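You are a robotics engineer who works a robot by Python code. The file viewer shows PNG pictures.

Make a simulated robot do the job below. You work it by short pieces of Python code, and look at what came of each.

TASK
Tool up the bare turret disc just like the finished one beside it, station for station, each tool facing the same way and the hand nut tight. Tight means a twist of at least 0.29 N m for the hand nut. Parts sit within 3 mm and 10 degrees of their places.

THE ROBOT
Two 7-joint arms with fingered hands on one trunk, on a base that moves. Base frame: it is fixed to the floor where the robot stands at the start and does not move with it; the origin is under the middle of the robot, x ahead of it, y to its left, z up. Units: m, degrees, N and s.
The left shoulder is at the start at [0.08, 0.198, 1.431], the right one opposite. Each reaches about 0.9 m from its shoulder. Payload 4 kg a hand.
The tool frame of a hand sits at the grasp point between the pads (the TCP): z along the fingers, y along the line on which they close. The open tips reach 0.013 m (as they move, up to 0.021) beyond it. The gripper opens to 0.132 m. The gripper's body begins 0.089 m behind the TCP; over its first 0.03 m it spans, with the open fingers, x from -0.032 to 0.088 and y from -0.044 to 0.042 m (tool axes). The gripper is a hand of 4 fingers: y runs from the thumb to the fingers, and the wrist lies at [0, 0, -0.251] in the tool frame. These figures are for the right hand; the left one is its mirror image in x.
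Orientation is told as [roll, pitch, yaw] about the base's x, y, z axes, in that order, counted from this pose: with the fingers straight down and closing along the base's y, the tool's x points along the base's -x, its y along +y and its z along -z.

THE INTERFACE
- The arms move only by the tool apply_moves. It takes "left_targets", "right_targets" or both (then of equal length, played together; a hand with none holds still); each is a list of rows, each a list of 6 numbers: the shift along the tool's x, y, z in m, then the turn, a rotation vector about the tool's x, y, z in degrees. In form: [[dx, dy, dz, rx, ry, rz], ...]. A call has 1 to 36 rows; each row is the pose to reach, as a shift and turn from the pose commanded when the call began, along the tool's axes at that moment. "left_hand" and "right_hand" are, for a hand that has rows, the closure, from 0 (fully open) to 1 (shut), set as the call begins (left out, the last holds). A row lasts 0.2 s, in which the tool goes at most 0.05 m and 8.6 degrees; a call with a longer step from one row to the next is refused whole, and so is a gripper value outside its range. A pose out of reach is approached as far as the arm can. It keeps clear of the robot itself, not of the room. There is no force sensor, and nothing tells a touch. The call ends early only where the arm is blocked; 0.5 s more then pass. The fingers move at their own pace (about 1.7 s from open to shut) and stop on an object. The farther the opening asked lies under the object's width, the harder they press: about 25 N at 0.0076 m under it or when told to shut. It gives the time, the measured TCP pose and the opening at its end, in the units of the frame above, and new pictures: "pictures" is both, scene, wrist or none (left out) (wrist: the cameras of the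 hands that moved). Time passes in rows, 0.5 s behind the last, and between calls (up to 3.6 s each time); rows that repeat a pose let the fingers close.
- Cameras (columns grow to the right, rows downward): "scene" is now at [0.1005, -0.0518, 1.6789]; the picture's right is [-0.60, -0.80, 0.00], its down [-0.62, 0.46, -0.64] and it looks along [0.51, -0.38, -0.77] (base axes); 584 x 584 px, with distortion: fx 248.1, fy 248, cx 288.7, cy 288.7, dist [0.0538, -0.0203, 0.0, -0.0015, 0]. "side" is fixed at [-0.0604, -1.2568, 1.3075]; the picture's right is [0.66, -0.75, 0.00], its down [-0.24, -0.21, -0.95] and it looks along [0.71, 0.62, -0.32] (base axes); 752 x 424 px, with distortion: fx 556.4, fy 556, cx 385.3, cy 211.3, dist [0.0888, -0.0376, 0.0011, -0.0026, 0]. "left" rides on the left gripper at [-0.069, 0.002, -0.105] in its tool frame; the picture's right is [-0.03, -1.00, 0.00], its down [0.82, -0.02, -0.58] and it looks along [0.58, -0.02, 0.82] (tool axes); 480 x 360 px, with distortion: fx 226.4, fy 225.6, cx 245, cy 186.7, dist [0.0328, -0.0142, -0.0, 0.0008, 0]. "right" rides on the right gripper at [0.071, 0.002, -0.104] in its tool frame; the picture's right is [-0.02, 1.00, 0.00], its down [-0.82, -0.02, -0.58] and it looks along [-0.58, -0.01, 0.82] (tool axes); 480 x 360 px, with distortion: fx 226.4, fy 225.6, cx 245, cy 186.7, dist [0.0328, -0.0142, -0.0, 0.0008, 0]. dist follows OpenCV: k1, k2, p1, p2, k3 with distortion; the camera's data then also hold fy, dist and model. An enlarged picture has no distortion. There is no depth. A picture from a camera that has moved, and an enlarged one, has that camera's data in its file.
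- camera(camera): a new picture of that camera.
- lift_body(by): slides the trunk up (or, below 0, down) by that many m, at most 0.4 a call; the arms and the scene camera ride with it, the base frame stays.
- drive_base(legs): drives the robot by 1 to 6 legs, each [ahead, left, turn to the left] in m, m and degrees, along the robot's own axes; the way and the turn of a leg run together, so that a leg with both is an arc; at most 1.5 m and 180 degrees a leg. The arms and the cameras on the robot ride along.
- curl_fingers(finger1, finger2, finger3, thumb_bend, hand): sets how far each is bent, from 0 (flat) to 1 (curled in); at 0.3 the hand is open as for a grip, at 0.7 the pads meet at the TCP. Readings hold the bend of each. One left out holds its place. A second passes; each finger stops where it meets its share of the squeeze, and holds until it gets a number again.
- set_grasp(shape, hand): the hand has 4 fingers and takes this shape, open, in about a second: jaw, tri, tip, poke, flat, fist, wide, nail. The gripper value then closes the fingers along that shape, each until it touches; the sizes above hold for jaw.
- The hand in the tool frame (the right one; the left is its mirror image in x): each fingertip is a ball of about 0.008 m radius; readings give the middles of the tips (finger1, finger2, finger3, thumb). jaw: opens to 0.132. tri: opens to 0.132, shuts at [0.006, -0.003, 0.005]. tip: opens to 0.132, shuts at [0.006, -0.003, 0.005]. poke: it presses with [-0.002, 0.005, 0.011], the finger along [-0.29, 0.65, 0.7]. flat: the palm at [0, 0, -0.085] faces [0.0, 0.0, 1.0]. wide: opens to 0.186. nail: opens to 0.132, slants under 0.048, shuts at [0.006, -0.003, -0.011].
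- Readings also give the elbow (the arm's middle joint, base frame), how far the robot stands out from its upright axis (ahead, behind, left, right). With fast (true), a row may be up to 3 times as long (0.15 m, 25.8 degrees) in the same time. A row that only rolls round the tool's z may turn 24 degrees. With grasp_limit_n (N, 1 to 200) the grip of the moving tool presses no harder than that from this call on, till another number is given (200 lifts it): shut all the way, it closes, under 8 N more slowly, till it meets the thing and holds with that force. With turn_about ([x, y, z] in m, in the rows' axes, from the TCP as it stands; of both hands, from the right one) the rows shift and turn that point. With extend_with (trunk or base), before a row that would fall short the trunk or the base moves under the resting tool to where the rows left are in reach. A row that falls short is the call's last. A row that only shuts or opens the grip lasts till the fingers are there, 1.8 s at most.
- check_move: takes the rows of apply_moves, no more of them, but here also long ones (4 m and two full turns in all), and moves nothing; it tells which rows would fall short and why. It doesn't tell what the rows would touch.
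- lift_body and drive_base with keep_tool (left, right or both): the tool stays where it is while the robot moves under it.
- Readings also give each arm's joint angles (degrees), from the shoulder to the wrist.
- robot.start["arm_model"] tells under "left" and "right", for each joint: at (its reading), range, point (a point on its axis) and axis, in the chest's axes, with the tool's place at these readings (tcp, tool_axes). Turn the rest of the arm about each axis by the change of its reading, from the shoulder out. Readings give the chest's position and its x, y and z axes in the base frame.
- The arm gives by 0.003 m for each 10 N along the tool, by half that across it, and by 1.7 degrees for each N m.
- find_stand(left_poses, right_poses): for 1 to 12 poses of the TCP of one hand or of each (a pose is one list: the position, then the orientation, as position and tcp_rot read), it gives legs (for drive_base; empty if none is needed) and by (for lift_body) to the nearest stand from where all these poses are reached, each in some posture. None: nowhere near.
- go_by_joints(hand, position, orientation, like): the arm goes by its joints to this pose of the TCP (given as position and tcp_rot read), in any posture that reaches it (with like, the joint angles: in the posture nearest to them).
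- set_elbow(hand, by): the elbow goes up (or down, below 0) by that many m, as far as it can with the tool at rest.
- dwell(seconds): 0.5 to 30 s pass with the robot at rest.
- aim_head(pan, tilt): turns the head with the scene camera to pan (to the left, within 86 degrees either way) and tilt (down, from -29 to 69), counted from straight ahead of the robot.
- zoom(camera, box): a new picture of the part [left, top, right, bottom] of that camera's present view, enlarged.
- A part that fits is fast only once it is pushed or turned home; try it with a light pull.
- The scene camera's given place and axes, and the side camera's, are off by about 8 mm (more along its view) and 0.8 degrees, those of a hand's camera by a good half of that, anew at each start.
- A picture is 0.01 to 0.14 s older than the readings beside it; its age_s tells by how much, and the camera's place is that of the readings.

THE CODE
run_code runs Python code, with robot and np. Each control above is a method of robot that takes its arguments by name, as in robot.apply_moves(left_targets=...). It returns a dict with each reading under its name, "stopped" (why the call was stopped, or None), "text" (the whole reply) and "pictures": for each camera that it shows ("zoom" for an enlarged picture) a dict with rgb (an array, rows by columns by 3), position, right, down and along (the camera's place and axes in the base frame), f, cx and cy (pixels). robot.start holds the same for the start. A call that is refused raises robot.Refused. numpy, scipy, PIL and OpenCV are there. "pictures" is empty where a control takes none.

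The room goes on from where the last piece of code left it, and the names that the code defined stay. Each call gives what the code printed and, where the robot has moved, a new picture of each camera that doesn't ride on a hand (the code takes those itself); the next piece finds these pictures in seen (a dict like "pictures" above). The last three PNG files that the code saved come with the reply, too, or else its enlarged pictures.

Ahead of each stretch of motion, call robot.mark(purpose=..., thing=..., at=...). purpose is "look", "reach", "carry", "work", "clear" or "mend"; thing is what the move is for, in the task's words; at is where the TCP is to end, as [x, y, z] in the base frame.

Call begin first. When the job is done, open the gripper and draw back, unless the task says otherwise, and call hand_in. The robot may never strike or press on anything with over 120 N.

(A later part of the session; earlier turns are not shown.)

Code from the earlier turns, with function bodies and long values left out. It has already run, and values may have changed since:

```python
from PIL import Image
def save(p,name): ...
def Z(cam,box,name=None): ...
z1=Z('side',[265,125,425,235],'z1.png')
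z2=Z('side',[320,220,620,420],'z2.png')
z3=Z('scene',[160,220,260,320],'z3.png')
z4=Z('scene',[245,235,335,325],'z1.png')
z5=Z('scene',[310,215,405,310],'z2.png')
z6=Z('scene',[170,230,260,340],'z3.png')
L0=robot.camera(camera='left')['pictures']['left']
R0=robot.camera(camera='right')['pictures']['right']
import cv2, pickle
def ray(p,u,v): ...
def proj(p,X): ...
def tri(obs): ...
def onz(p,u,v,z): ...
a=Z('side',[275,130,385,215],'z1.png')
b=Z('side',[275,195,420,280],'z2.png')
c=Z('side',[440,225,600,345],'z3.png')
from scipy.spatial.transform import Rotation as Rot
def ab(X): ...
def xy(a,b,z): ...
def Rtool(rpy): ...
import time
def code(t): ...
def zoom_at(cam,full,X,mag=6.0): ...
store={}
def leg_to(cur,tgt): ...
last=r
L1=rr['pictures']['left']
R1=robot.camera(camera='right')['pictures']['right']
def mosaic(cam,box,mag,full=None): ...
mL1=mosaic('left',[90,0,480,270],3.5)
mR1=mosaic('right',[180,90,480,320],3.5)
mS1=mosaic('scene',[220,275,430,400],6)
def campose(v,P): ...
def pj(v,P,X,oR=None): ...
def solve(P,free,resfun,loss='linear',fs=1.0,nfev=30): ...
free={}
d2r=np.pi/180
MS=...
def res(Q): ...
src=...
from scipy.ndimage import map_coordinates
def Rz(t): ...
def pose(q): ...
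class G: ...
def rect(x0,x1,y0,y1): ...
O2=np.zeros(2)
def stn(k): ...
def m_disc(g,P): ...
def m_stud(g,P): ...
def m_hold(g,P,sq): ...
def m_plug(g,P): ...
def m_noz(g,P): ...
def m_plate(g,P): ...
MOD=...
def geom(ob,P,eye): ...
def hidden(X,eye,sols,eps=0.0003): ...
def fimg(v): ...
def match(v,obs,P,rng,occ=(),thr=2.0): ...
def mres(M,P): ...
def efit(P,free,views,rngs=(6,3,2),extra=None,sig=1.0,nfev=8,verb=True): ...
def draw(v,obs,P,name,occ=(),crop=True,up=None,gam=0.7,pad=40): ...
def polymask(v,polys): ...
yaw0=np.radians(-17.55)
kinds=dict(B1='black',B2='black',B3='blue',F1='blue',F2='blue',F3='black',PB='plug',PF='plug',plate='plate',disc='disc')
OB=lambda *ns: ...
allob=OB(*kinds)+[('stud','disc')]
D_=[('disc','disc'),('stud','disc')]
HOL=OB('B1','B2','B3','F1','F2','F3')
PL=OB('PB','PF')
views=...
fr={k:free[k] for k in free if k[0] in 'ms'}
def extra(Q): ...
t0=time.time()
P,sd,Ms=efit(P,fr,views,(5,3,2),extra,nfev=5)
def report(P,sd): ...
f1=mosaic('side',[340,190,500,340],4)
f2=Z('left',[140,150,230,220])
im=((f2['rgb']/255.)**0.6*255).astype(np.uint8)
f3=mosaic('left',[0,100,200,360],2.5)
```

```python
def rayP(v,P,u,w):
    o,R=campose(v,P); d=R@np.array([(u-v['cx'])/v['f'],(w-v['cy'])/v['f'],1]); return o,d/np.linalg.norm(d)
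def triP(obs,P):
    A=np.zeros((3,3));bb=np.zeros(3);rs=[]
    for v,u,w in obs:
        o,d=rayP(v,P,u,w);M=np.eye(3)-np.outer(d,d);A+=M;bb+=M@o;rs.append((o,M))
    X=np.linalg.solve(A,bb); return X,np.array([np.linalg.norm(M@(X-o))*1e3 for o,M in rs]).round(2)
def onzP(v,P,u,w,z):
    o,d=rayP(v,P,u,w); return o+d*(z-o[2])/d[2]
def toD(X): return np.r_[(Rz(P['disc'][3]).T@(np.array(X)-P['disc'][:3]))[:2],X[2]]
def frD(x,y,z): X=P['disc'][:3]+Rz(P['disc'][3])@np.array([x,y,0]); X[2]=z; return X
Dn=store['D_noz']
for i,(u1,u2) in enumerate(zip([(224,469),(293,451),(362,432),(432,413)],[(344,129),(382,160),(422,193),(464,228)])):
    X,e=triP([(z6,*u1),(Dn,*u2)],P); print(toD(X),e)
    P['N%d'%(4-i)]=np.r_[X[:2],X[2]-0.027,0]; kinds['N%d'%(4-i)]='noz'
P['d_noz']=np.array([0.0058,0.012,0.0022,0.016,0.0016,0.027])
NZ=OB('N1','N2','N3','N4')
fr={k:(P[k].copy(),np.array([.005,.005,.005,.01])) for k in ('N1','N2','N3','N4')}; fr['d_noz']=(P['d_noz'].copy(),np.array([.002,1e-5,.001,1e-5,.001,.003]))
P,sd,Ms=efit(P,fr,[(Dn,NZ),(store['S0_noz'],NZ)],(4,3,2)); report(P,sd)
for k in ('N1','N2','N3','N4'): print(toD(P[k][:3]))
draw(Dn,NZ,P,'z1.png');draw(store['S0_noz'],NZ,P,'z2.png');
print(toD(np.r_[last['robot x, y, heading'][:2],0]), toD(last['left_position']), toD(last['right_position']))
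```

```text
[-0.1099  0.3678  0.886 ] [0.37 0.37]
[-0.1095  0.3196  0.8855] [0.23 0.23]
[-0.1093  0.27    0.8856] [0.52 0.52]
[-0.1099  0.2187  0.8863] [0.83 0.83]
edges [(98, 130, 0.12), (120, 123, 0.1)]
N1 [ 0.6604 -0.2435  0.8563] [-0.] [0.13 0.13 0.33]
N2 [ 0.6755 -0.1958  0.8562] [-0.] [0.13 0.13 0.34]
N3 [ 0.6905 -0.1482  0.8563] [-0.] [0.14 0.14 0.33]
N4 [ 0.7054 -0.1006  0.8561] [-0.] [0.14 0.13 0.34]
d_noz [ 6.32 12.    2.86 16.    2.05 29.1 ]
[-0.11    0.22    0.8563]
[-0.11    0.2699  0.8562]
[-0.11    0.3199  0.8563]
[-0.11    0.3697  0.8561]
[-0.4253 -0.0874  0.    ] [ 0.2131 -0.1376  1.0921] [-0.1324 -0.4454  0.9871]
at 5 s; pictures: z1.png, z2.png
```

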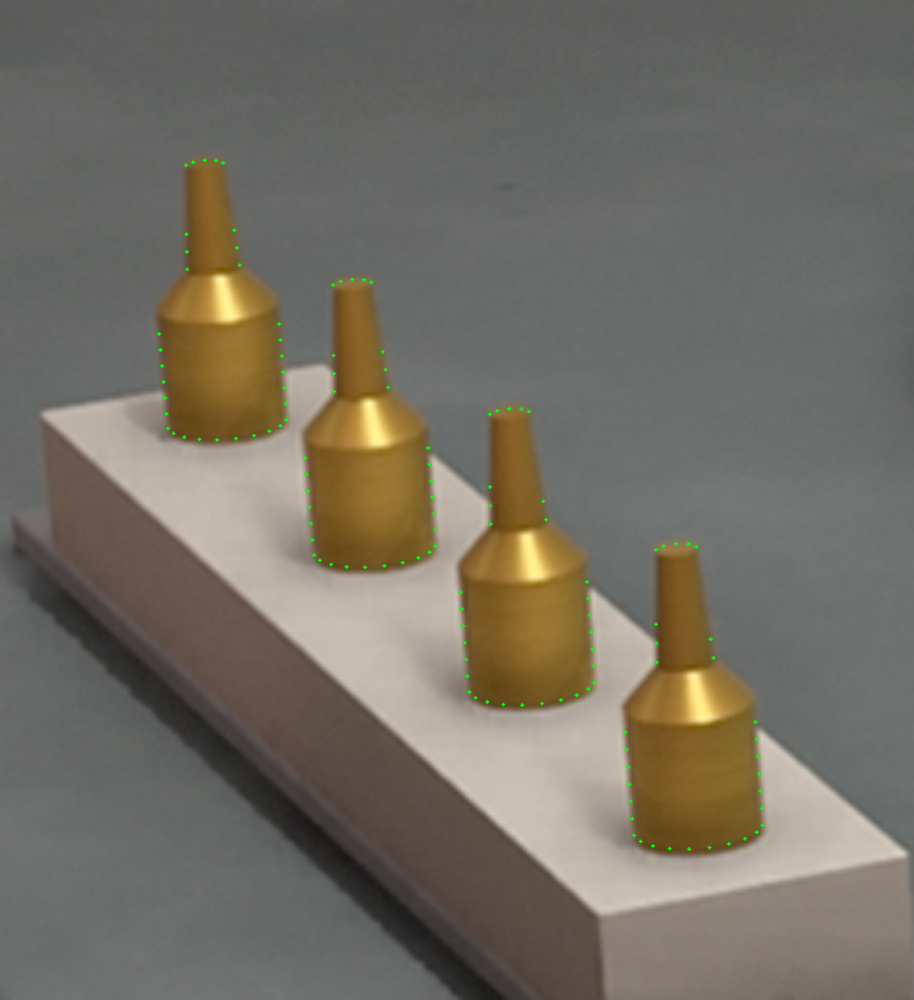

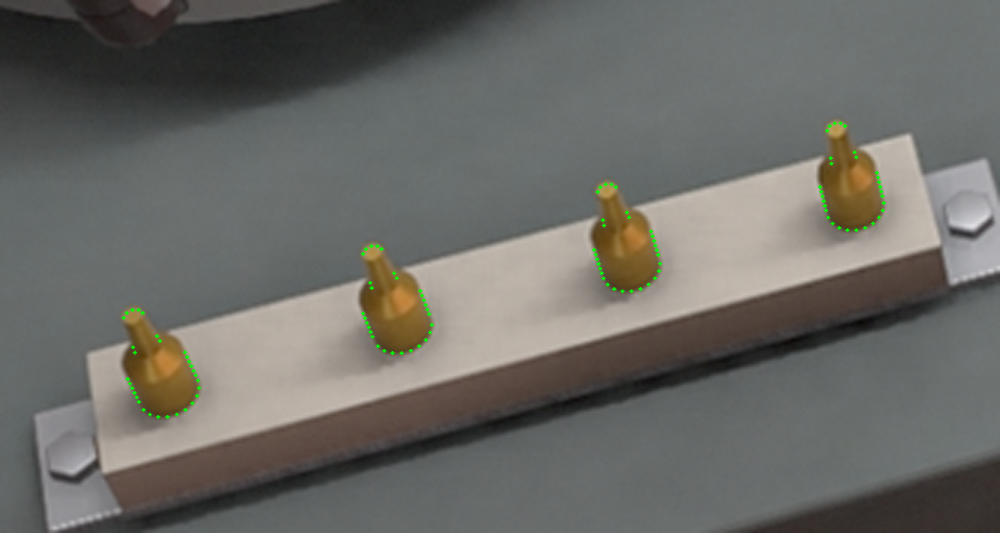

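```python
src2=r'''
def m_noz(g,P):
    r,h1,r2,h2,r3,h3=P['d_noz']; g.circ([0,0,0],r,20,'front'); g.sil(O2,0,h1,r); g.sil(O2,h2,h3,r2,r3); g.circ([0,0,h3],r3,12,'back'); g.scyl(O2,r,0,h1); g.scyl(O2,r3,h1,h3)
MOD['noz']=m_noz
from scipy.spatial.transform import Slerp
from scipy.ndimage import gaussian_filter1d
def RD(psi): return Rz(P['disc'][3]+np.radians(psi))@np.diag([-1.,1,-1])
def meas(h,r=None):
    r=r or last; return np.array(r[h+'_position'],float),Rtool(r[h+'_tcp_rot'])
def plan(h,wps,v=0.04,w=8.0,blend=0.012,vend=None):
    """smooth path from the commanded pose through (position, rotation) waypoints; returns the poses of the rows"""
    pts=[CMD[h]]+[(np.array(p,float),R) for p,R in wps]; Ps=[];Qs=[]
    R0=CMD[h][1]; ss=[0]
    for (p0,Ra),(p1,Rb) in zip(pts[:-1],pts[1:]):
        ss.append(ss[-1]+max(np.linalg.norm(p1-p0),Rot.from_matrix(Ra.T@Rb).magnitude()/np.radians(w)*v,1e-6))
    ss=np.array(ss); L=ss[-1]; n=400; s=np.linspace(0,L,n)
    X=np.stack([np.interp(s,ss,[p[0][k] for p in pts]) for k in range(3)],1)
    if len(pts)>2 and blend>0:
        sg=blend/L*n; m=int(4*sg)+1; m=min(m,n-1)
        Xp=np.vstack([2*X[0]-X[m:0:-1],X,2*X[-1]-X[-2:-m-2:-1]]); X=gaussian_filter1d(Xp,sg,axis=0,mode='nearest')[m:m+n]; X[0]=pts[0][0]; X[-1]=pts[-1][0]
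    sl=Slerp(ss,Rot.from_matrix([p[1] for p in pts]))
    N=max(1,int(np.ceil(L/v-1e-9)))
    if N>=3:
        sp=np.array([0.45]+[1.0]*(N-1)+[0.55,0.2]); 
    elif N==2: sp=np.array([0.8,1,0.5])
    else: sp=np.array([1.0]) if L<v*0.3 else np.array([1,0.7])
    si=(np.cumsum(sp)/sp.sum()*L).clip(0,L)
    return [(np.array([np.interp(t,s,X[:,k]) for k in range(3)]),sl(t).as_matrix()) for t in si]
def rows_of(h,poses):
    p0,R0=CMD[h]; return [[*map(float,R0.T@(p-p0)),*map(float,Rot.from_matrix(R0.T@R).as_rotvec(degrees=True))] for p,R in poses]
def brief(r,h):
    p,R=meas(h,r); e=(Rz(P['disc'][3]).T@(p-CMD[h][0]))*1e3; er=Rot.from_matrix(R@CMD[h][1].T).as_rotvec(degrees=True)
    print('t',r['time'],h,'at',toD(p),'err mm',e.round(1),'deg',er.round(1),'gap',r[h+'_finger_gap'],'j',r[h+'_joint angles'],'trunk',r['chest position'][2],'STOP' if r['stopped'] else '',r['stopped'] or '')
def play(poses,grip=None,check=True,quiet=False,**kw):
    global last
    n=max(len(v) for v in poses.values()); poses={h:list(v)+[v[-1]]*(n-len(v)) for h,v in poses.items()}
    args={h+'_targets':rows_of(h,v) for h,v in poses.items()}
    if check:
        t=robot.check_move(**args)['text']
        if 'fall short' in t: print(t); raise RuntimeError('short')
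    for h,g in (grip or {}).items(): args[h+'_hand']=float(g)
    r=robot.apply_moves(**args,**kw); last=r
    for h,v in poses.items():
        CMD[h]=v[-1]
        if not quiet: brief(r,h)
        if r['stopped']: CMD[h]=meas(h,r)
    LOG.append((r['time'],{h:(CMD[h],meas(h,r)) for h in poses}))
    if r['stopped']: print(r['text']); raise RuntimeError('stopped')
    return r
def go(h,wps,grip=None,v=0.04,w=8.0,blend=0.012,hold=0,**kw):
    ps=plan(h,wps,v,w,blend); ps+=[ps[-1]]*hold
    return play({h:ps},None if grip is None else {h:grip},**kw)
def hand(h,grip,n=1,**kw): return play({h:[CMD[h]]*n},{h:grip},check=False,**kw)
def mark(purpose,thing,at): robot.mark(purpose=purpose,thing=thing,at=[round(float(x),4) for x in at])
def tips(h): print(last[h+'_shape'],last[h+'_bend'],(np.array(last[h+'_fingertips'])*1e3).round(1).tolist())
'''
open('lib2.py','w').write(src2); exec(src2)
P['d_noz']=np.array([0.00635,0.0128,0.00286,0.017,0.00205,0.0291])
LOG=[]; hd=last['robot x, y, heading'][2]
CMD={h:(meas(h)[0],Rtool([0,0,-18.1])) for h in ('left','right')}
tgt=frD(-0.11,0.22,0.93)
ps=plan('left',[(frD(-0.02,0.12,1.02),RD(65)),(tgt,RD(90))],v=0.045,blend=0.04)
print(len(ps),robot.check_move(left_targets=rows_of('left',ps))['text'])
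mark('reach','coolant nozzle',tgt)
last=robot.set_grasp(shape='tip',hand='left'); tips('left')
play({'left':ps},{'left':0.72}); tips('left')
L2=robot.camera(camera='left')['pictures']['left']; save(L2,'z1.png')
```

```text
14 every row is in reach
left fingertips at the last pose, as now bent (base frame): [[0.594, -0.202, 0.927], [0.583, -0.236, 0.927], [0.724, -0.281, 0.927], [0.735, -0.246, 0.927]]
tip [0.3, 0.3, 0.3, 0.3] [[-18.1, 74.7, 5.0], [17.7, 73.9, 5.6], [17.4, -73.6, 4.5], [-17.3, -73.7, 5.2]]
t 8.8 left at [-0.1137  0.2234  0.9301] err mm [-3.7  3.4  0.1] deg [-0.3  0.1 -0. ] gap 0.0358 j [27.9, -38.9, 45.4, 98.4, 131.7, 132.4, -75.8] trunk 1.4339  
tip [0.59, 0.59, 0.59, 0.59] [[-18.1, 26.0, 5.2], [17.9, 25.8, 5.1], [18.9, -26.5, 4.6], [-18.4, -26.9, 5.8]]
at 9 s; pictures: scene, side, z1.png
```

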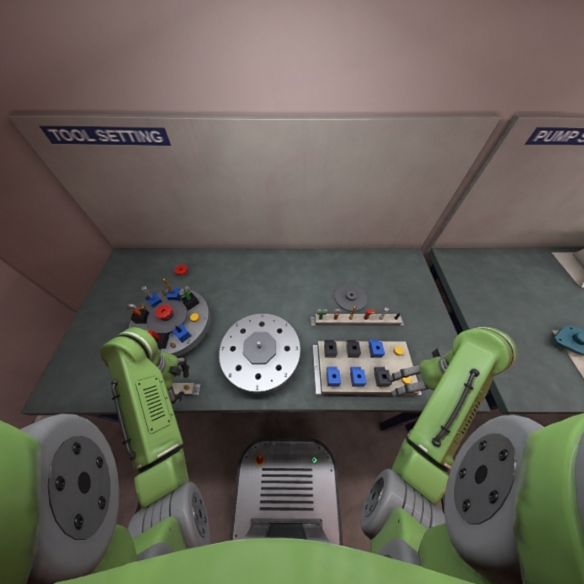

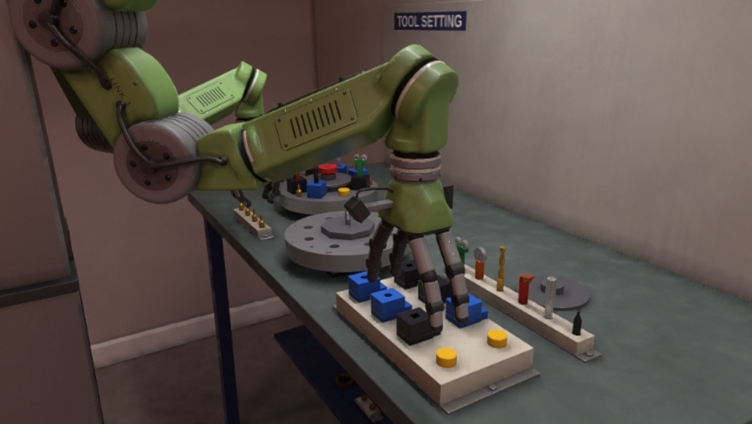

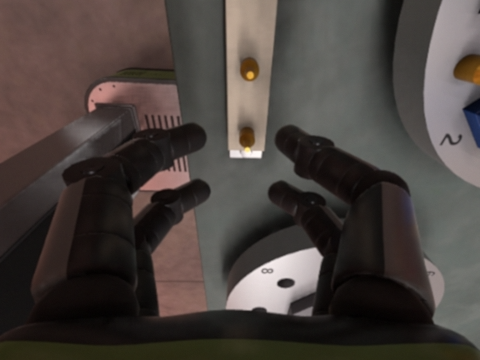

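```python
rr=robot.camera(camera='left'); print(rr.keys())
def camT(p):
    R=np.stack([p['right'],p['down'],p['along']],1); U,_,Vt=np.linalg.svd(R); return np.array(p['position'],float),U@Vt
def mount(p,tcp):
    o,R=camT(p); return tcp[1].T@(o-tcp[0]), tcp[1].T@R
r47={'left_position':[0.8611,-0.6816,1.0921],'left_tcp_rot':[0.1,0.1,-18.1],'right_position':[0.439,-0.8713,0.9871],'right_tcp_rot':[0,0,-18.0]}
for p,t in [(L0,meas('left',robot.start)),(L1,meas('left',r47)),(L2,meas('left')),(R0,meas('right',robot.start)),(R1,meas('right',r47))]:
    o,R=mount(p,t); print(o,Rot.from_matrix(R).as_rotvec(degrees=True))
print(last['text'])
print(seen['scene']['position'],seen['scene']['along'],seen['scene']['right'])
mL2=mosaic('left',[170,30,340,330],3.5); mL2['shot']='L2'; P['s_L2']=np.zeros(6)
draw(mL2,NZ+D_,P,'z1.png',crop=False,up=1)
mS2=mosaic('scene',[120,260,310,400],6); mS2['shot']='S2'; P['s_S2']=np.zeros(6)
draw(mS2,NZ+D_,P,'z2.png',crop=False,up=1);
```

```text
dict_keys(['stopped', 'text', 'taken', 'pictures'])
[-0.0693  0.0016 -0.1046] [-27.4311  28.1061 -88.1649]
[-0.0686  0.0019 -0.1049] [-27.4801  27.9757 -88.2546]
[-0.0699  0.0006 -0.1064] [-27.234   28.1207 -88.2133]
[ 0.0719  0.0018 -0.1038] [-27.346  -28.0773  88.4252]
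[ 0.0718  0.0012 -0.1039] [-27.3254 -27.9519  88.4038]
time: 8.8
left_position: [0.6579, -0.2391, 0.9301]
left_tcp_rot: [0.0, 0.3, 72.5]
left_finger_gap: 0.0358
left_shape: tip
left_bend: [0.59, 0.59, 0.59, 0.59]
left_fingertips: [[-0.0181, 0.026, 0.0052], [0.0179, 0.0258, 0.0051], [0.0189, -0.0265, 0.0046], [-0.0184, -0.0269, 0.0058]]
left_joint angles: [27.9, -38.9, 45.4, 98.4, 131.7, 132.4, -75.8]
left_elbow: [0.3577, -0.2864, 1.1408]
right_position: [0.4383, -0.8705, 0.9868]
right_tcp_rot: [-0.1, 0.0, -18.0]
right_finger_gap: 0.1319
right_shape: jaw
right_bend: [0.3, 0.3, 0.3, 0.3]
right_fingertips: [[0.0176, 0.074, 0.0051], [-0.018, 0.0746, 0.0052], [-0.0183, -0.0747, 0.0055], [0.0181, -0.0744, 0.0055]]
right_joint angles: [36.6, -41.7, 56.8, 97.5, 60.1, -147.9, -66.6]
right_elbow: [0.266, -0.6269, 1.155]
left joints allow a turn about the tool's z of: [10.0, -260.0]
trunk travel left (down, up): [-0.84, 0.0]
robot x, y, heading: [0.2673, -0.4418, -18.2]
stands out: [0.37, 0.275, 0.41, 0.437]
chest position: [0.2716, -0.4427, 1.4339]
chest axes: [[0.9505, -0.3108, -0.0007], [0.3108, 0.9505, 0.0], [0.0006, -0.0003, 1.0]]
head pan, tilt: [0.0, 55.1]
[ 0.3751 -0.4776  1.6748] [ 0.5434 -0.1781 -0.8204] [-0.3115 -0.9503  0.    ]
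at 9 s; pictures: z1.png, z2.png
```

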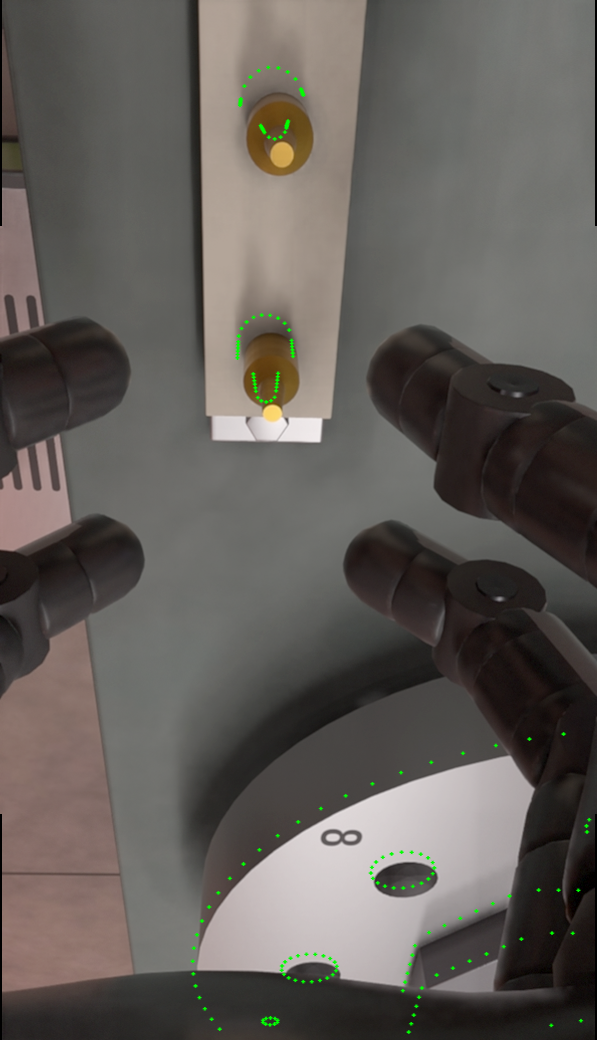

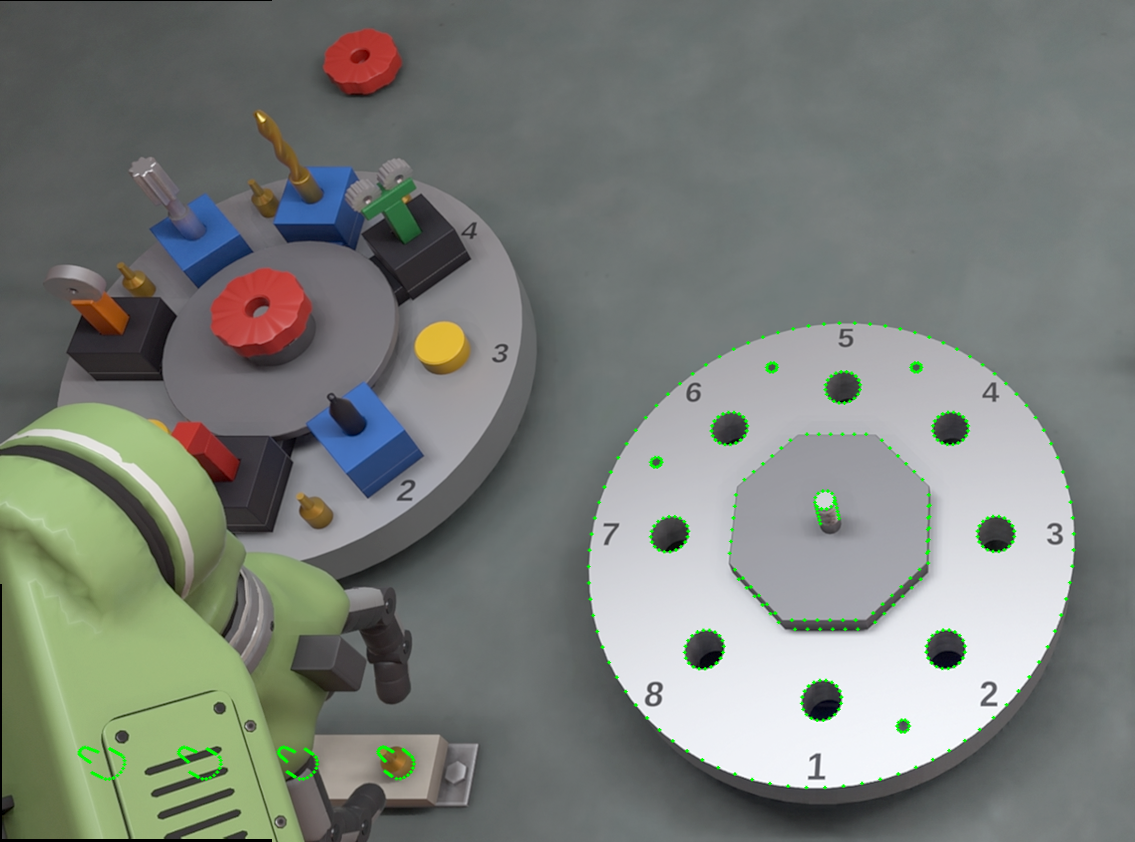

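```python
src3=r'''
NOM=dict(left=(np.array([-0.069,0.0018,-0.1048]),Rot.from_rotvec([-27.45,28.04,-88.21],degrees=True).as_matrix()),
         right=(np.array([0.0714,0.0016,-0.104]),Rot.from_rotvec([-27.34,-28.01,88.41],degrees=True).as_matrix()))
def mul(A,B): return A[0]+A[1]@B[0],A[1]@B[1]
def inv(A): return -A[1].T@A[0],A[1].T
def T6(m): return np.array(m[:3]),Rot.from_rotvec(m[3:]).as_matrix()
def V6(T): return np.r_[T[0],Rot.from_matrix(T[1]).as_rotvec()]
def tcp_rep(v): return mul(camT(v),inv(NOM[v['cam']]))
def mountT(h,P): return mul(NOM[h],T6(P['m_'+h]))
def campose(v,P):
    if 'T0' in v:
        k='c_'+v['shot']
        return mul(v['T0'],T6(P[k])) if k in P else v['T0']
    if 'rep' not in v: v['rep']=camT(v)
    T=mul(v['rep'],T6(P['m_'+v['cam']])); s=P.get('s_'+v.get('shot',''))
    if s is not None: T=(T[0]+s[:3],Rot.from_rotvec(s[3:]).as_matrix()@T[1])
    return mul(WB(P),T)
def WB(P):
    w=P.get('w',np.zeros(6)); R=Rot.from_rotvec(w[3:]).as_matrix(); c0=P['disc'][:3]
    return c0+w[:3]-R@c0,R
def tcp_true(v,P): return mul(campose(v,P),inv(mountT(v['cam'],P)))
def info(M,P,k):
    J=[]
    for i in range(6):
        Q=dict(P); Q[k]=P[k].copy(); Q[k][i]+=1e-6; J.append((mres(M,Q)-mres(M,P))*M['w']/1e-6)
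    J=np.array(J).T; r=mres(M,P); wt=1/(1+(r/0.7)**2); return J.T@(J*wt[:,None])
def pnp(v,obs,rngs=(12,6,3,2),occ=(),clicks=None,st=0.004,sr=0.3,verb=True):
    """camera pose in the scene model's frame"""
    global P
    v.pop('T0',None); T=campose(v,P); v['T0']=T; k='c_'+v['shot']; P[k]=np.zeros(6)
    fr={k:(0,np.array([st]*3+[sr*d2r]*3))}
    if clicks:
        P,_=solve(P,fr,lambda Q:np.concatenate([(pj(v,Q,X)[0]-u) for X,u in clicks]))
    P,sd,Ms=efit(P,fr,[(v,obs,occ)],rngs,verb=verb)
    v['H']=info(Ms[0],P,k); v['T0']=campose(v,P); dd=P.pop(k)
    if verb: print(v['shot'],'shift mm',(Rz(P['disc'][3]).T@(v['T0'][0]-T[0])*1e3).round(2),'deg',(dd[3:]/d2r).round(2),'sd',(sd[k][:3]*1e3).round(2),(sd[k][3:]/d2r).round(2))
    return v
def m_ball(g,P):
    r=P['d_tip'][0]; D=np.linalg.norm(g.e); e=g.e/D; u=np.cross(e,[1,0,0]); u/=np.linalg.norm(u); w=np.cross(e,u)
    t=np.arange(40)*np.pi/20; N=np.cos(t)[:,None]*u+np.sin(t)[:,None]*w; X=e*r*r/D+r*np.sqrt(1-r*r/D/D)*N
    g.add(X,-np.sin(t)[:,None]*u+np.cos(t)[:,None]*w,X[:,2]>-0.1*r)
MOD['ball']=m_ball
def m_fing(g,P):
    g.add(np.zeros((1,3))+.001,np.array([1.,0,0]),False); g.scyl(O2,0.0092,-0.028,0.0088); g.scyl(O2,0.014,-0.065,-0.018)
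MOD['fing']=m_fing
def tipR(y,sl): return Rot.from_rotvec([np.sign(y)*sl*d2r,0,0]).as_matrix()
def slant(y): return float(np.interp(abs(y),[0.008,0.026,0.074],[45,35,0]))
def tipobs(v,key,kind='ball',idx=(0,1,2,3)):
    return [(kind,(lambda Q,i=i:mul(tcp_true(v,Q),(Q[key][3*i:3*i+3],tipR(Q[key][3*i+1],slant(Q[key][3*i+1])))))) for i in idx]
'''
open('lib3.py','w').write(src3); exec(src3)
P['d_tip']=np.array([0.008])
polymask(mL2,[[(0,965),(597,985),(597,1040),(0,1040)],[(490,1000),(505,800),(430,650),(597,600),(597,1040)]])
N1=P['N1'][:3];N2=P['N2'][:3];up=np.array([0,0,1.])
h8=frD(0.088*np.cos(stn(8)),0.088*np.sin(stn(8)),P['disc'][2])
pnp(mL2,OB('N1','N2')+D_,(4,3,2),clicks=[(N1+0.0291*up,(272,413)),(N2+0.0291*up,(281,154)),(h8,(405,879))],st=0.006,sr=0.5)
P['t_L2']=np.ravel(last['left_fingertips']).astype(float)
draw(mL2,OB('N1','N2')+D_+tipobs(mL2,'t_L2'),P,'z1.png',crop=False,up=1.3)
polymask(mS2,[[(0,400),(230,480),(420,590),(420,840),(0,840)]])
pnp(mS2,D_,(3,2),st=0.002,sr=0.1)
for ang in (20,45,80):
    print(ang,robot.check_move(left_targets=[[0,0,0,0,0,ang]])['text'][:250])
```

```text
edges [(133, 133, 0.25)]
L2 shift mm [-0.7   4.15 -0.41] deg [ 0.03 -0.23 -0.11] sd [0.38 0.33 0.19] [0.08 0.11 0.06]
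edges [(386, 386, 0.1)]
S2 shift mm [-0.21 -0.81 -0.11] deg [ 0.03 -0.06  0.01] sd [0.9  0.94 0.32] [0.06 0.06 0.04]
20 every row is in reach
left fingertips at the last pose, as now bent (base frame): [[0.65, -0.211, 0.927], [0.628, -0.24, 0.927], [0.669, -0.271, 0.927], [0.692, -0.243, 0.926]]
45 every row is in reach
left fingertips at the last pose, as now bent (base frame): [[0.663, -0.21, 0.927], [0.631, -0.226, 0.927], [0.655, -0.273, 0.927], [0.688, -0.257, 0.926]]
80 every row is in reach
left fingertips at the last pose, as now bent (base frame): [[0.68, -0.218, 0.927], [0.645, -0.213, 0.927], [0.638, -0.265, 0.927], [0.673, -0.27, 0.926]]
at 9 s; pictures: scene, side, z1.png
```

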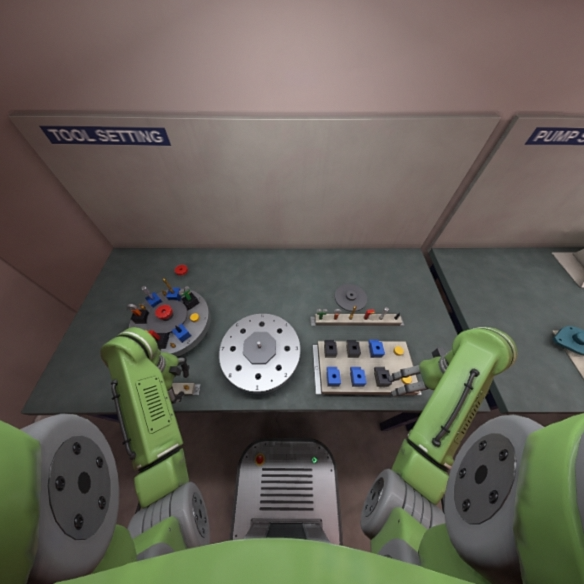

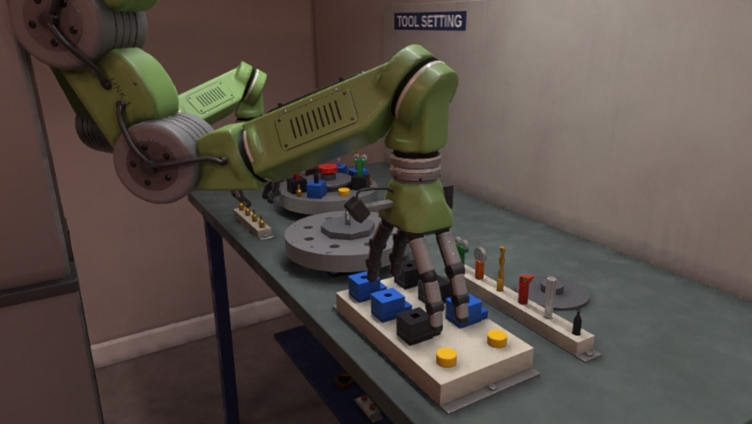

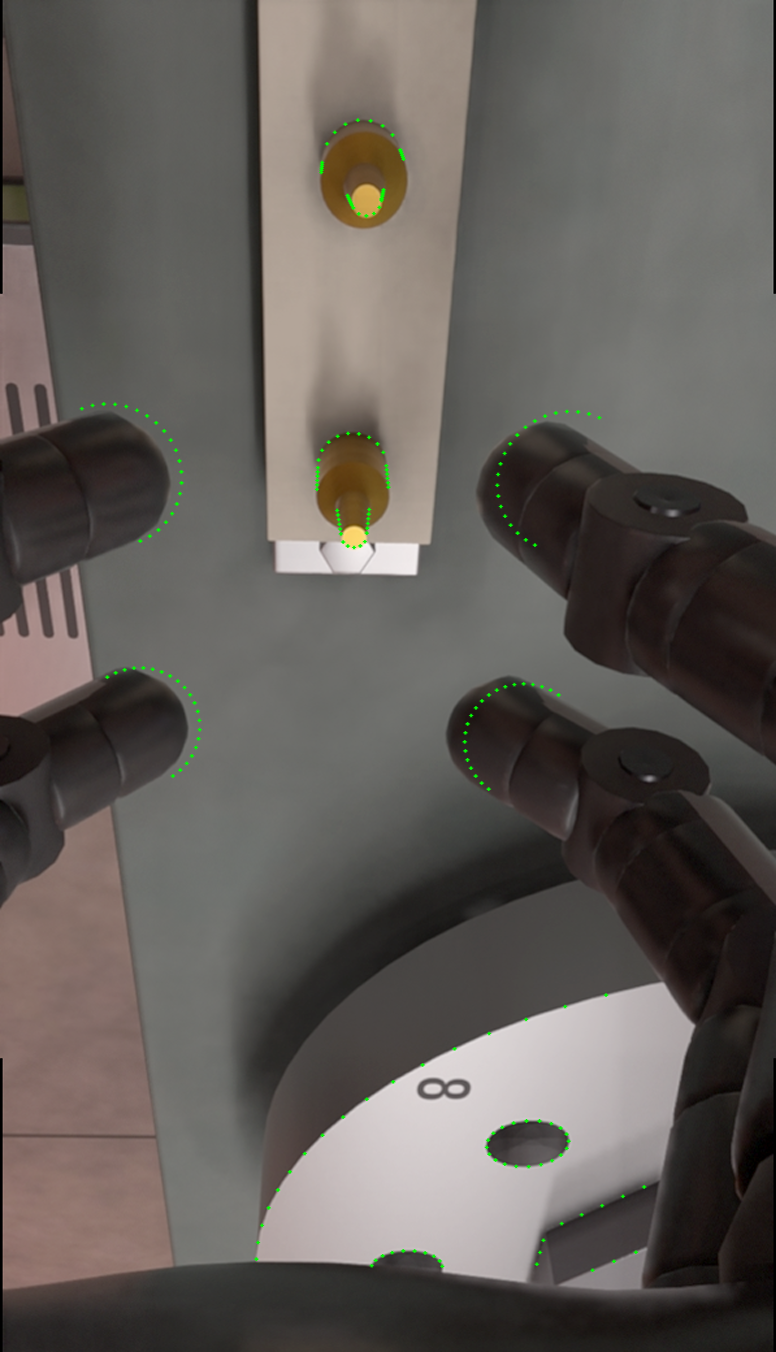

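```python
src4=r'''
def shot_res(Q,v,sig_t=0.0005,sig_r=0.07,infl=1.0):
    if 'rep' not in v: v['rep']=camT(v)
    if 'Wt' not in v:
        C=np.linalg.inv(v['H']+np.eye(6)*1e-3)*infl**2+np.diag([sig_t**2]*3+[(sig_r*d2r)**2]*3); v['Wt']=np.linalg.cholesky(np.linalg.inv(C)).T
    pred=mul(WB(Q),mul(v['rep'],T6(Q['m_'+v['cam']])))
    return v['Wt']@V6(mul(inv(v['T0']),pred))
def calib(shots,tipviews=(),rngs=(3,2),verb=True):
    global P
    fr={'w':(0,np.array([.005]*3+[.3*d2r]*3))}
    for k in {v['cam'] for v in shots}|{v['cam'] for v,_,_,_ in tipviews}: fr['m_'+k]=(0,np.array(MS[k]))
    ex=lambda Q:np.concatenate([shot_res(Q,v) for v in shots])
    if tipviews:
        fr['d_tip']=(0.008,0.0005)
        for v,key,rd,idx in tipviews: fr[key]=(np.ravel(rd),0.0005)
        P,sd,Ms=efit(P,fr,[(v,tipobs(v,key,idx=idx)) for v,key,rd,idx in tipviews],rngs,ex,sig=2.0,nfev=10)
    else: P,sd=solve(P,fr,ex)
    if verb:
        for k in sd:
            if k=='w' or k[:2]=='m_': print(k,(P[k][:3]*1e3).round(2),(P[k][3:]/d2r).round(2),'sd',(sd[k][:3]*1e3).round(2),(sd[k][3:]/d2r).round(2))
        for v in shots:
            e=mul(inv(v['T0']),mul(WB(P),mul(v['rep'],T6(P['m_'+v['cam']])))); print(v['shot'],(Rz(P['disc'][3]).T@v['T0'][1]@e[0]*1e3).round(2),(V6(e)[3:]/d2r).round(2),'chi',shot_res(P,v).round(1))
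'''
open('lib4.py','w').write(src4); exec(src4)
P['w']=np.zeros(6)
allob=OB('B1','B2','B3','F1','F2','F3','PB','PF','plate')+D_
pnp(mL1,allob,(2,)); pnp(mR1,HOL+PL+OB('plate'),(2,)); pnp(mS1,allob,(2,))
for k,p in store.items():
    if k[0]=='D' or k[:2]=='S0': p['T0']=campose(p,P)
for p in (z1,z2,a,b,c,z3,z4,z5,z6): p['T0']=campose(p,P)
for k,p in store.items():
    if k[:2]=='S1': p['T0']=mS1['T0']
TD=store['D_bare']['T0']
sS0=dict(store['S0_bare']); sS0['H']=mS1['H']
shots=[mL1,mL2,mR1,mS1,mS2,sS0]
calib(shots)
rdL2=np.array(last['left_fingertips']); rdL1=np.array(robot.start['left_fingertips']); rdR1=np.array(robot.start['right_fingertips'])
tL2=dict(mL2); tL2['mask']=None
draw(tL2,tipobs(tL2,'t_L2'),P,'z1.png')
tL1=dict(mL1); tL1['mask']=None; P['t_L1']=rdL1.ravel().copy(); draw(tL1,tipobs(tL1,'t_L1'),P,'z2.png')
tR1=dict(mR1); tR1['mask']=None; P['t_R1']=rdR1.ravel().copy(); draw(tR1,tipobs(tR1,'t_R1'),P,'z3.png');
```

```text
edges [(835, 837, 0.21)]
L1 shift mm [-0.01  0.01  0.  ] deg [0. 0. 0.] sd [0.2  0.16 0.07] [0.02 0.03 0.01]
edges [(415, 432, 0.22)]
R1 shift mm [0.01 0.03 0.02] deg [ 0.   -0.01 -0.  ] sd [0.16 0.14 0.12] [0.03 0.04 0.02]
edges [(1041, 1044, 0.2)]
S1 shift mm [-0.13 -0.12 -0.05] deg [ 0.01 -0.01  0.  ] sd [0.53 0.44 0.21] [0.03 0.03 0.02]
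w [-2.2   1.89  1.41] [-0.07  0.11 -0.07] sd [0.56 0.56 2.4 ] [0.06 0.08 0.09]
m_right [0.63 3.47 5.27] [-0.26 -0.24 -0.1 ] sd [0.74 1.61 2.13] [0.1  0.11 0.11]
m_scene [ 4.3  -1.12  8.81] [ 0.33 -0.31 -0.55] sd [1.24 1.74 1.98] [0.08 0.09 0.09]
m_left [ 1.98  1.09 -0.71] [-0.04  0.36 -0.09] sd [0.84 1.47 2.  ] [0.08 0.09 0.09]
L1 [ 0.16  0.02 -0.18] [ 0.03 -0.04  0.01] chi [-0.1 -0.5  0.1  0.4 -0.6  0.1]
L2 [-0.13 -0.14  0.12] [-0.03  0.07  0.02] chi [ 0.   0.5 -0.1 -0.3  0.5  0.2]
R1 [-0.09 -0.02  0.  ] [0.01 0.01 0.  ] chi [-0.  -0.1 -0.1  0.2  0.2  0.1]
S1 [0.2  0.11 0.22] [-0.03  0.    0.01] chi [-0.2 -0.4 -0.1 -0.4  0.   0.2]
S2 [0.29 0.68 0.07] [-0.03  0.04 -0.  ] chi [-0.4  0.1  0.3 -0.3  0.4 -0. ]
S0 [-0.42 -0.18 -0.09] [ 0.04 -0.01 -0.01] chi [ 0.3  0.3 -0.2  0.6 -0.1 -0.2]
at 9 s; pictures: z1.png, z2.png, z3.png
```

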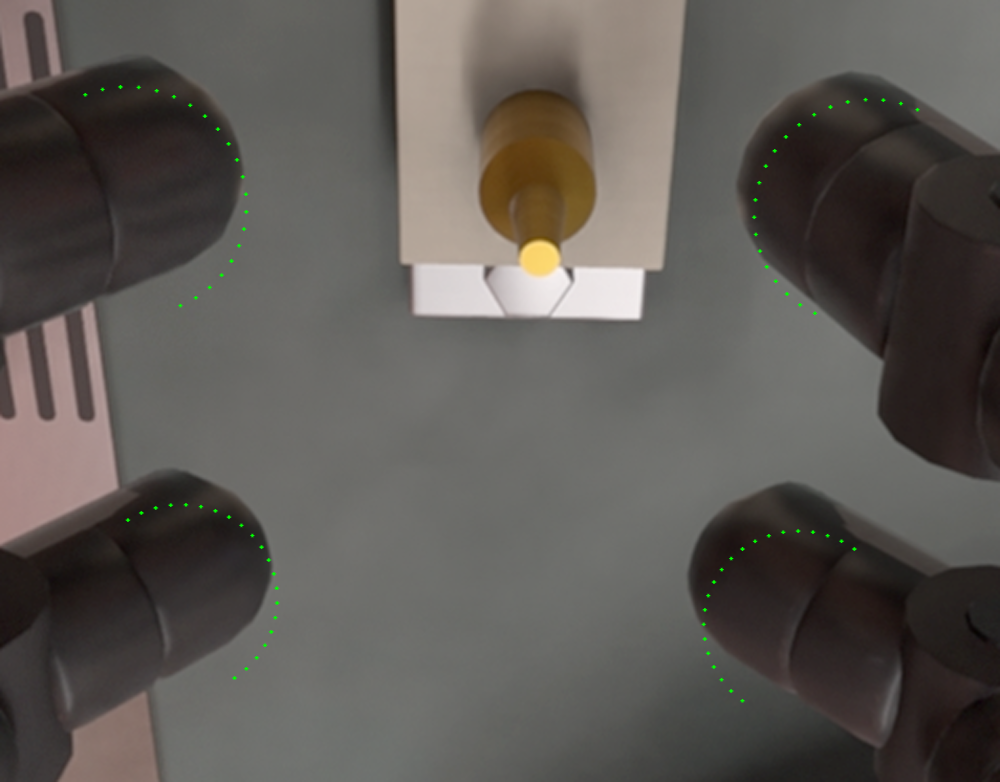

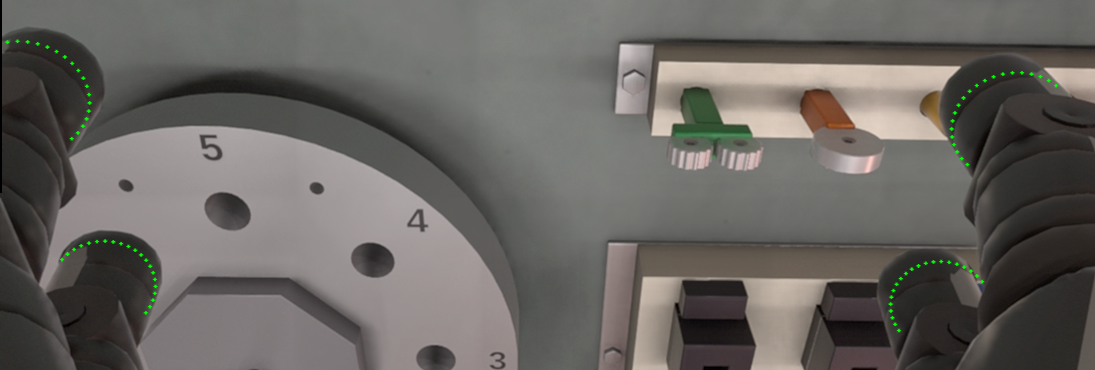

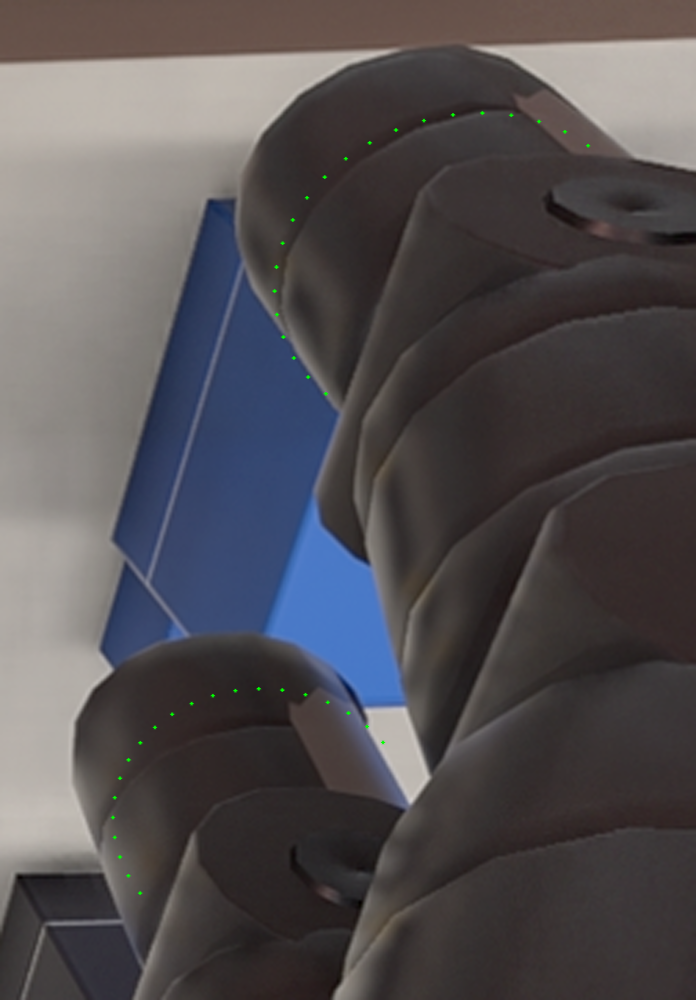

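```python
tR2=mosaic('right',[70,100,430,230],3.5); tR2['shot']='R2'; P['t_R2']=rdR1.ravel().copy()
tR2['T0']=campose(tR2,P)
for h in ('left','right'):
    P['m_'+h]=P['m_'+h].copy(); P['m_'+h][:3]+=NOM[h][1].T@np.array([0,0,-0.0035])
P['w'][2]-=0.0035
tv=[(tL2,'t_L2',rdL2,(0,1,2,3)),(tL1,'t_L1',rdL1,(0,1,2,3)),(tR2,'t_R2',rdR1,(0,1,2,3))]
calib(shots,tv,(7,4,3))
print(P['d_tip'],[((P[k]-np.ravel(rd))*1e3).round(1) for _,k,rd,_ in tv])
draw(tL2,tipobs(tL2,'t_L2'),P,'z1.png');draw(tL1,tipobs(tL1,'t_L1'),P,'z2.png');draw(tR2,tipobs(tR2,'t_R2'),P,'z3.png');
```

```text
edges [(83, 84, 0.47), (84, 84, 0.68), (51, 84, 0.71)]
w [-2.41  2.09 -3.22] [-0.07  0.12  0.04] sd [0.42 0.47 0.59] [0.06 0.08 0.07]
m_right [0.86 6.18 1.26] [-0.29 -0.2   0.01] sd [0.64 0.41 0.51] [0.1  0.22 0.1 ]
m_scene [ 3.95 -3.51  5.04] [ 0.36 -0.24 -0.45] sd [1.18 1.27 0.62] [0.09 0.09 0.08]
m_left [ 2.91  4.07 -4.5 ] [-0.03  0.24 -0.  ] sd [0.37 0.3  0.45] [0.09 0.12 0.08]
L1 [ 0.01 -0.2  -0.05] [ 0.02 -0.09  0.  ] chi [ 0.2 -0.1  0.1  0.3 -1.2  0. ]
L2 [-0.03 -0.42  0.3 ] [-0.03  0.01  0.  ] chi [-0.   1.  -0.1 -0.3  0.1  0. ]
R1 [ 0.49 -0.04  0.27] [-0.    0.12  0.02] chi [ 0.2  1.1  0.  -0.   1.5  0.2]
S1 [0.09 0.05 0.11] [-0.01  0.    0.01] chi [-0.1 -0.2 -0.1 -0.2  0.1  0.2]
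S2 [ 0.17  0.62 -0.05] [-0.01  0.05 -0.  ] chi [-0.3  0.1  0.3 -0.1  0.4 -0. ]
S0 [-1.41 -0.86 -0.19] [ 0.06 -0.01 -0.01] chi [ 1.6  1.2 -0.9  0.8 -0.2 -0.1]
[0.0079] [array([-0.1,  0.3,  0.1,  0.2,  0.4, -0.2, -0.6,  0.2,  0.5,  0.2, -0. , -0.1]), array([-0.3, -0.6,  0.5,  0.5,  0. , -0.4,  0.5,  0.1, -0.3, -0.5, -0.2,  0.1]), array([-0.2,  0.3, -0.2,  0.5, -0.3,  0.4, -0.2,  0.1, -0. ,  0. , -0.2, -0.1])]
at 9 s; pictures: z1.png, z2.png, z3.png
```

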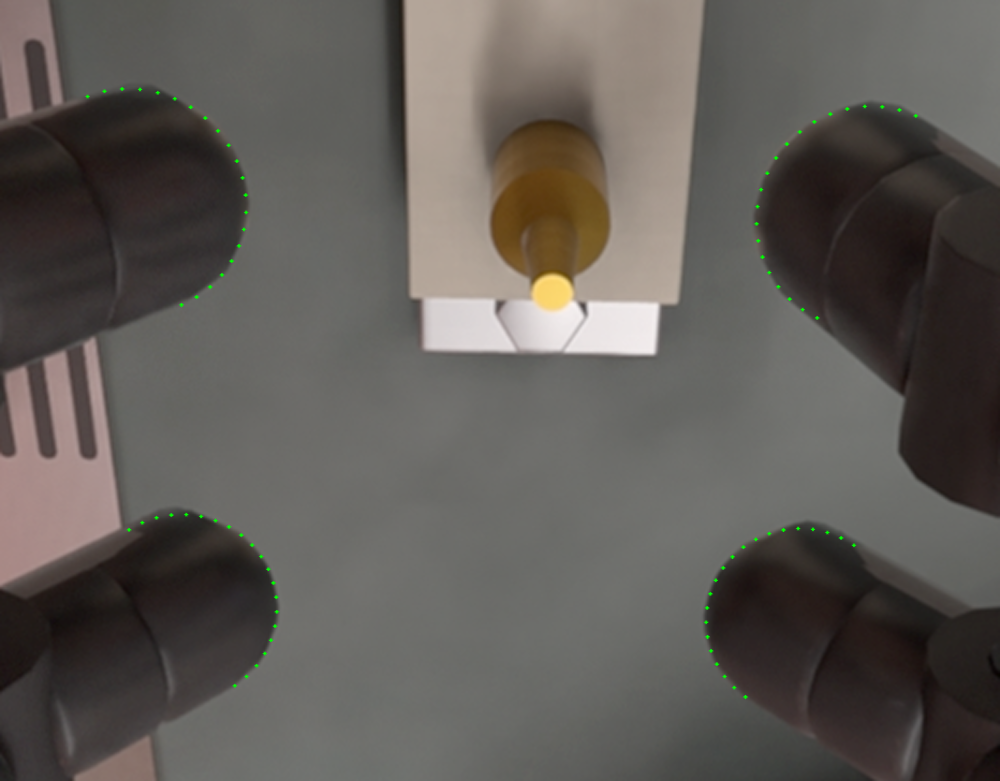

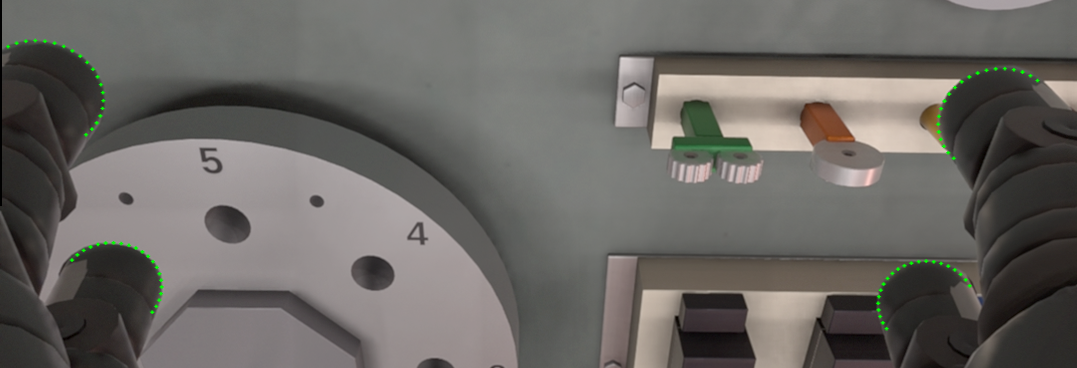

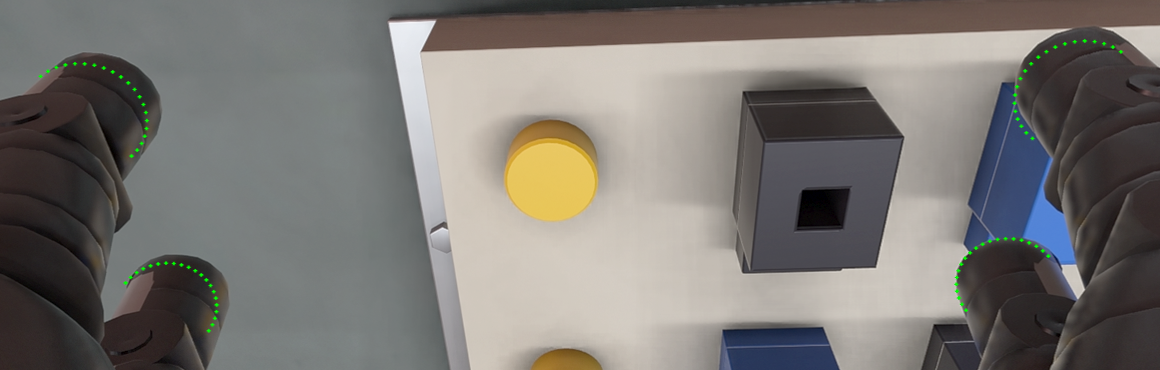

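```python
best=[]
m0=P['m_right'].copy(); P['t_R2']=rdR1.ravel().copy()
for dz in (0,-.002,-.004):
  for dy in (-.002,-.001,0):
    Q=dict(P); Q['m_right']=m0.copy(); Q['m_right'][:3]+=NOM['right'][1].T@np.array([0,dy,dz])
    Q,sd,Ms=efit(Q,{'m_right':(m0,np.array([.005]*3+[.1*d2r]*3))},[(tR2,tipobs(tR2,'t_R2'))],(6,4,3),verb=False)
    best.append((float(Ms[0]['w'].sum()),float(np.median(abs(mres(Ms[0],Q)))),Q['m_right']))
for s in best: print(s)
P['m_right']=max(best,key=lambda s:s[0])[2]
calib(shots,tv,(4,3))
print(P['d_tip'],[((P[k]-np.ravel(rd))*1e3).round(1) for _,k,rd,_ in tv])
draw(tR2,tipobs(tR2,'t_R2'),P,'z3.png');
T=tcp_true(mL2,P); print('left true',toD(T[0]),Rot.from_matrix(T[1]@RD(90).T).as_rotvec(degrees=True)); T=tcp_rep(mL2); print('rep',toD(T[0]),Rot.from_matrix(T[1]@RD(90).T).as_rotvec(degrees=True))
```

```text
(53.887551046076226, 0.6716811294388155, array([-0.0008,  0.0074, -0.0005, -0.005 , -0.0031, -0.0029]))
(59.025365290675296, 0.9613247818333187, array([-0.0003,  0.0077, -0.0002, -0.0042, -0.0035, -0.0025]))
(50.92193779900899, 0.7330652705761571, array([ 0.0006,  0.0073,  0.0001, -0.0051, -0.0034, -0.0019]))
(69.1890367411965, 0.932389896766186, array([-0.0004,  0.008 , -0.0004, -0.0042, -0.0025, -0.0023]))
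(69.28522927896003, 0.9410097377915281, array([-0.0004,  0.0082, -0.0003, -0.004 , -0.0033,  0.0006]))
(66.19383609998545, 0.9048890057533823, array([-0.0002,  0.0079, -0.0008, -0.0038, -0.0019, -0.0047]))
(68.13880251388413, 0.8149604288050903, array([-0.0004,  0.0083, -0.0003, -0.0041, -0.0037,  0.0015]))
(67.23337062960735, 0.6416850109948158, array([-0.0004,  0.0083, -0.0003, -0.0042, -0.0034,  0.0012]))
(53.46243856551877, 1.1306147917675118, array([ 0.0002,  0.0082, -0.0015, -0.0041, -0.003 , -0.0013]))
edges [(84, 84, 0.59), (83, 83, 0.67), (81, 84, 0.54)]
w [-2.25  2.54 -3.28] [-0.04  0.07  0.02] sd [0.53 0.47 0.65] [0.07 0.1  0.08]
m_right [ 0.17  7.71 -0.01] [-0.25 -0.34 -0.05] sd [0.43 0.37 0.52] [0.11 0.12 0.09]
m_scene [ 3.89 -4.08  5.05] [ 0.32 -0.22 -0.49] sd [1.34 1.39 0.69] [0.1  0.11 0.09]
m_left [ 2.98  3.86 -4.3 ] [-0.07  0.23 -0.01] sd [0.39 0.3  0.46] [0.1  0.13 0.09]
L1 [-0.13 -0.12 -0.33] [ 0.02 -0.15 -0.02] chi [-0.  -0.2  0.7  0.3 -2.  -0.3]
L2 [0.06 0.04 0.13] [-0.01  0.01  0.03] chi [ 0.2  0.1 -0.3 -0.1 -0.   0.3]
R1 [ 0.76 -0.37  1.67] [ 0.    0.01 -0.  ] chi [-0.7  3.1 -1.8  0.1  0.1 -0. ]
S1 [0.1  0.05 0.11] [-0.01  0.    0.01] chi [-0.1 -0.2 -0.1 -0.2  0.1  0.2]
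S2 [ 0.17  0.62 -0.04] [-0.02  0.05 -0.01] chi [-0.3  0.1  0.3 -0.1  0.4 -0.1]
S0 [-1.35 -0.89 -0.13] [ 0.05 -0.01 -0.  ] chi [ 1.6  1.1 -0.9  0.6 -0.2 -0.1]
[0.0081] [array([-0.1,  0.4,  0. ,  0.1,  0.6, -0.1, -0.7,  0. ,  0.5,  0.2, -0.3, -0.1]), array([-0.1, -0.6,  0.4,  0.5,  0.1, -0.4,  0.5,  0.1, -0.3, -0.4, -0.2,  0.1]), array([ 0.5,  0.1,  0.1, -0.4, -0.4, -0.1, -0.2,  0.4,  0. ,  0.2,  0.1,  0.1])]
left true [-0.1152  0.2262  0.928 ] [-0.2728 -0.0156  0.0809]
rep [-0.1122  0.2245  0.9316] [-0.2565 -0.1073  0.0433]
at 9 s; pictures: z3.png
```

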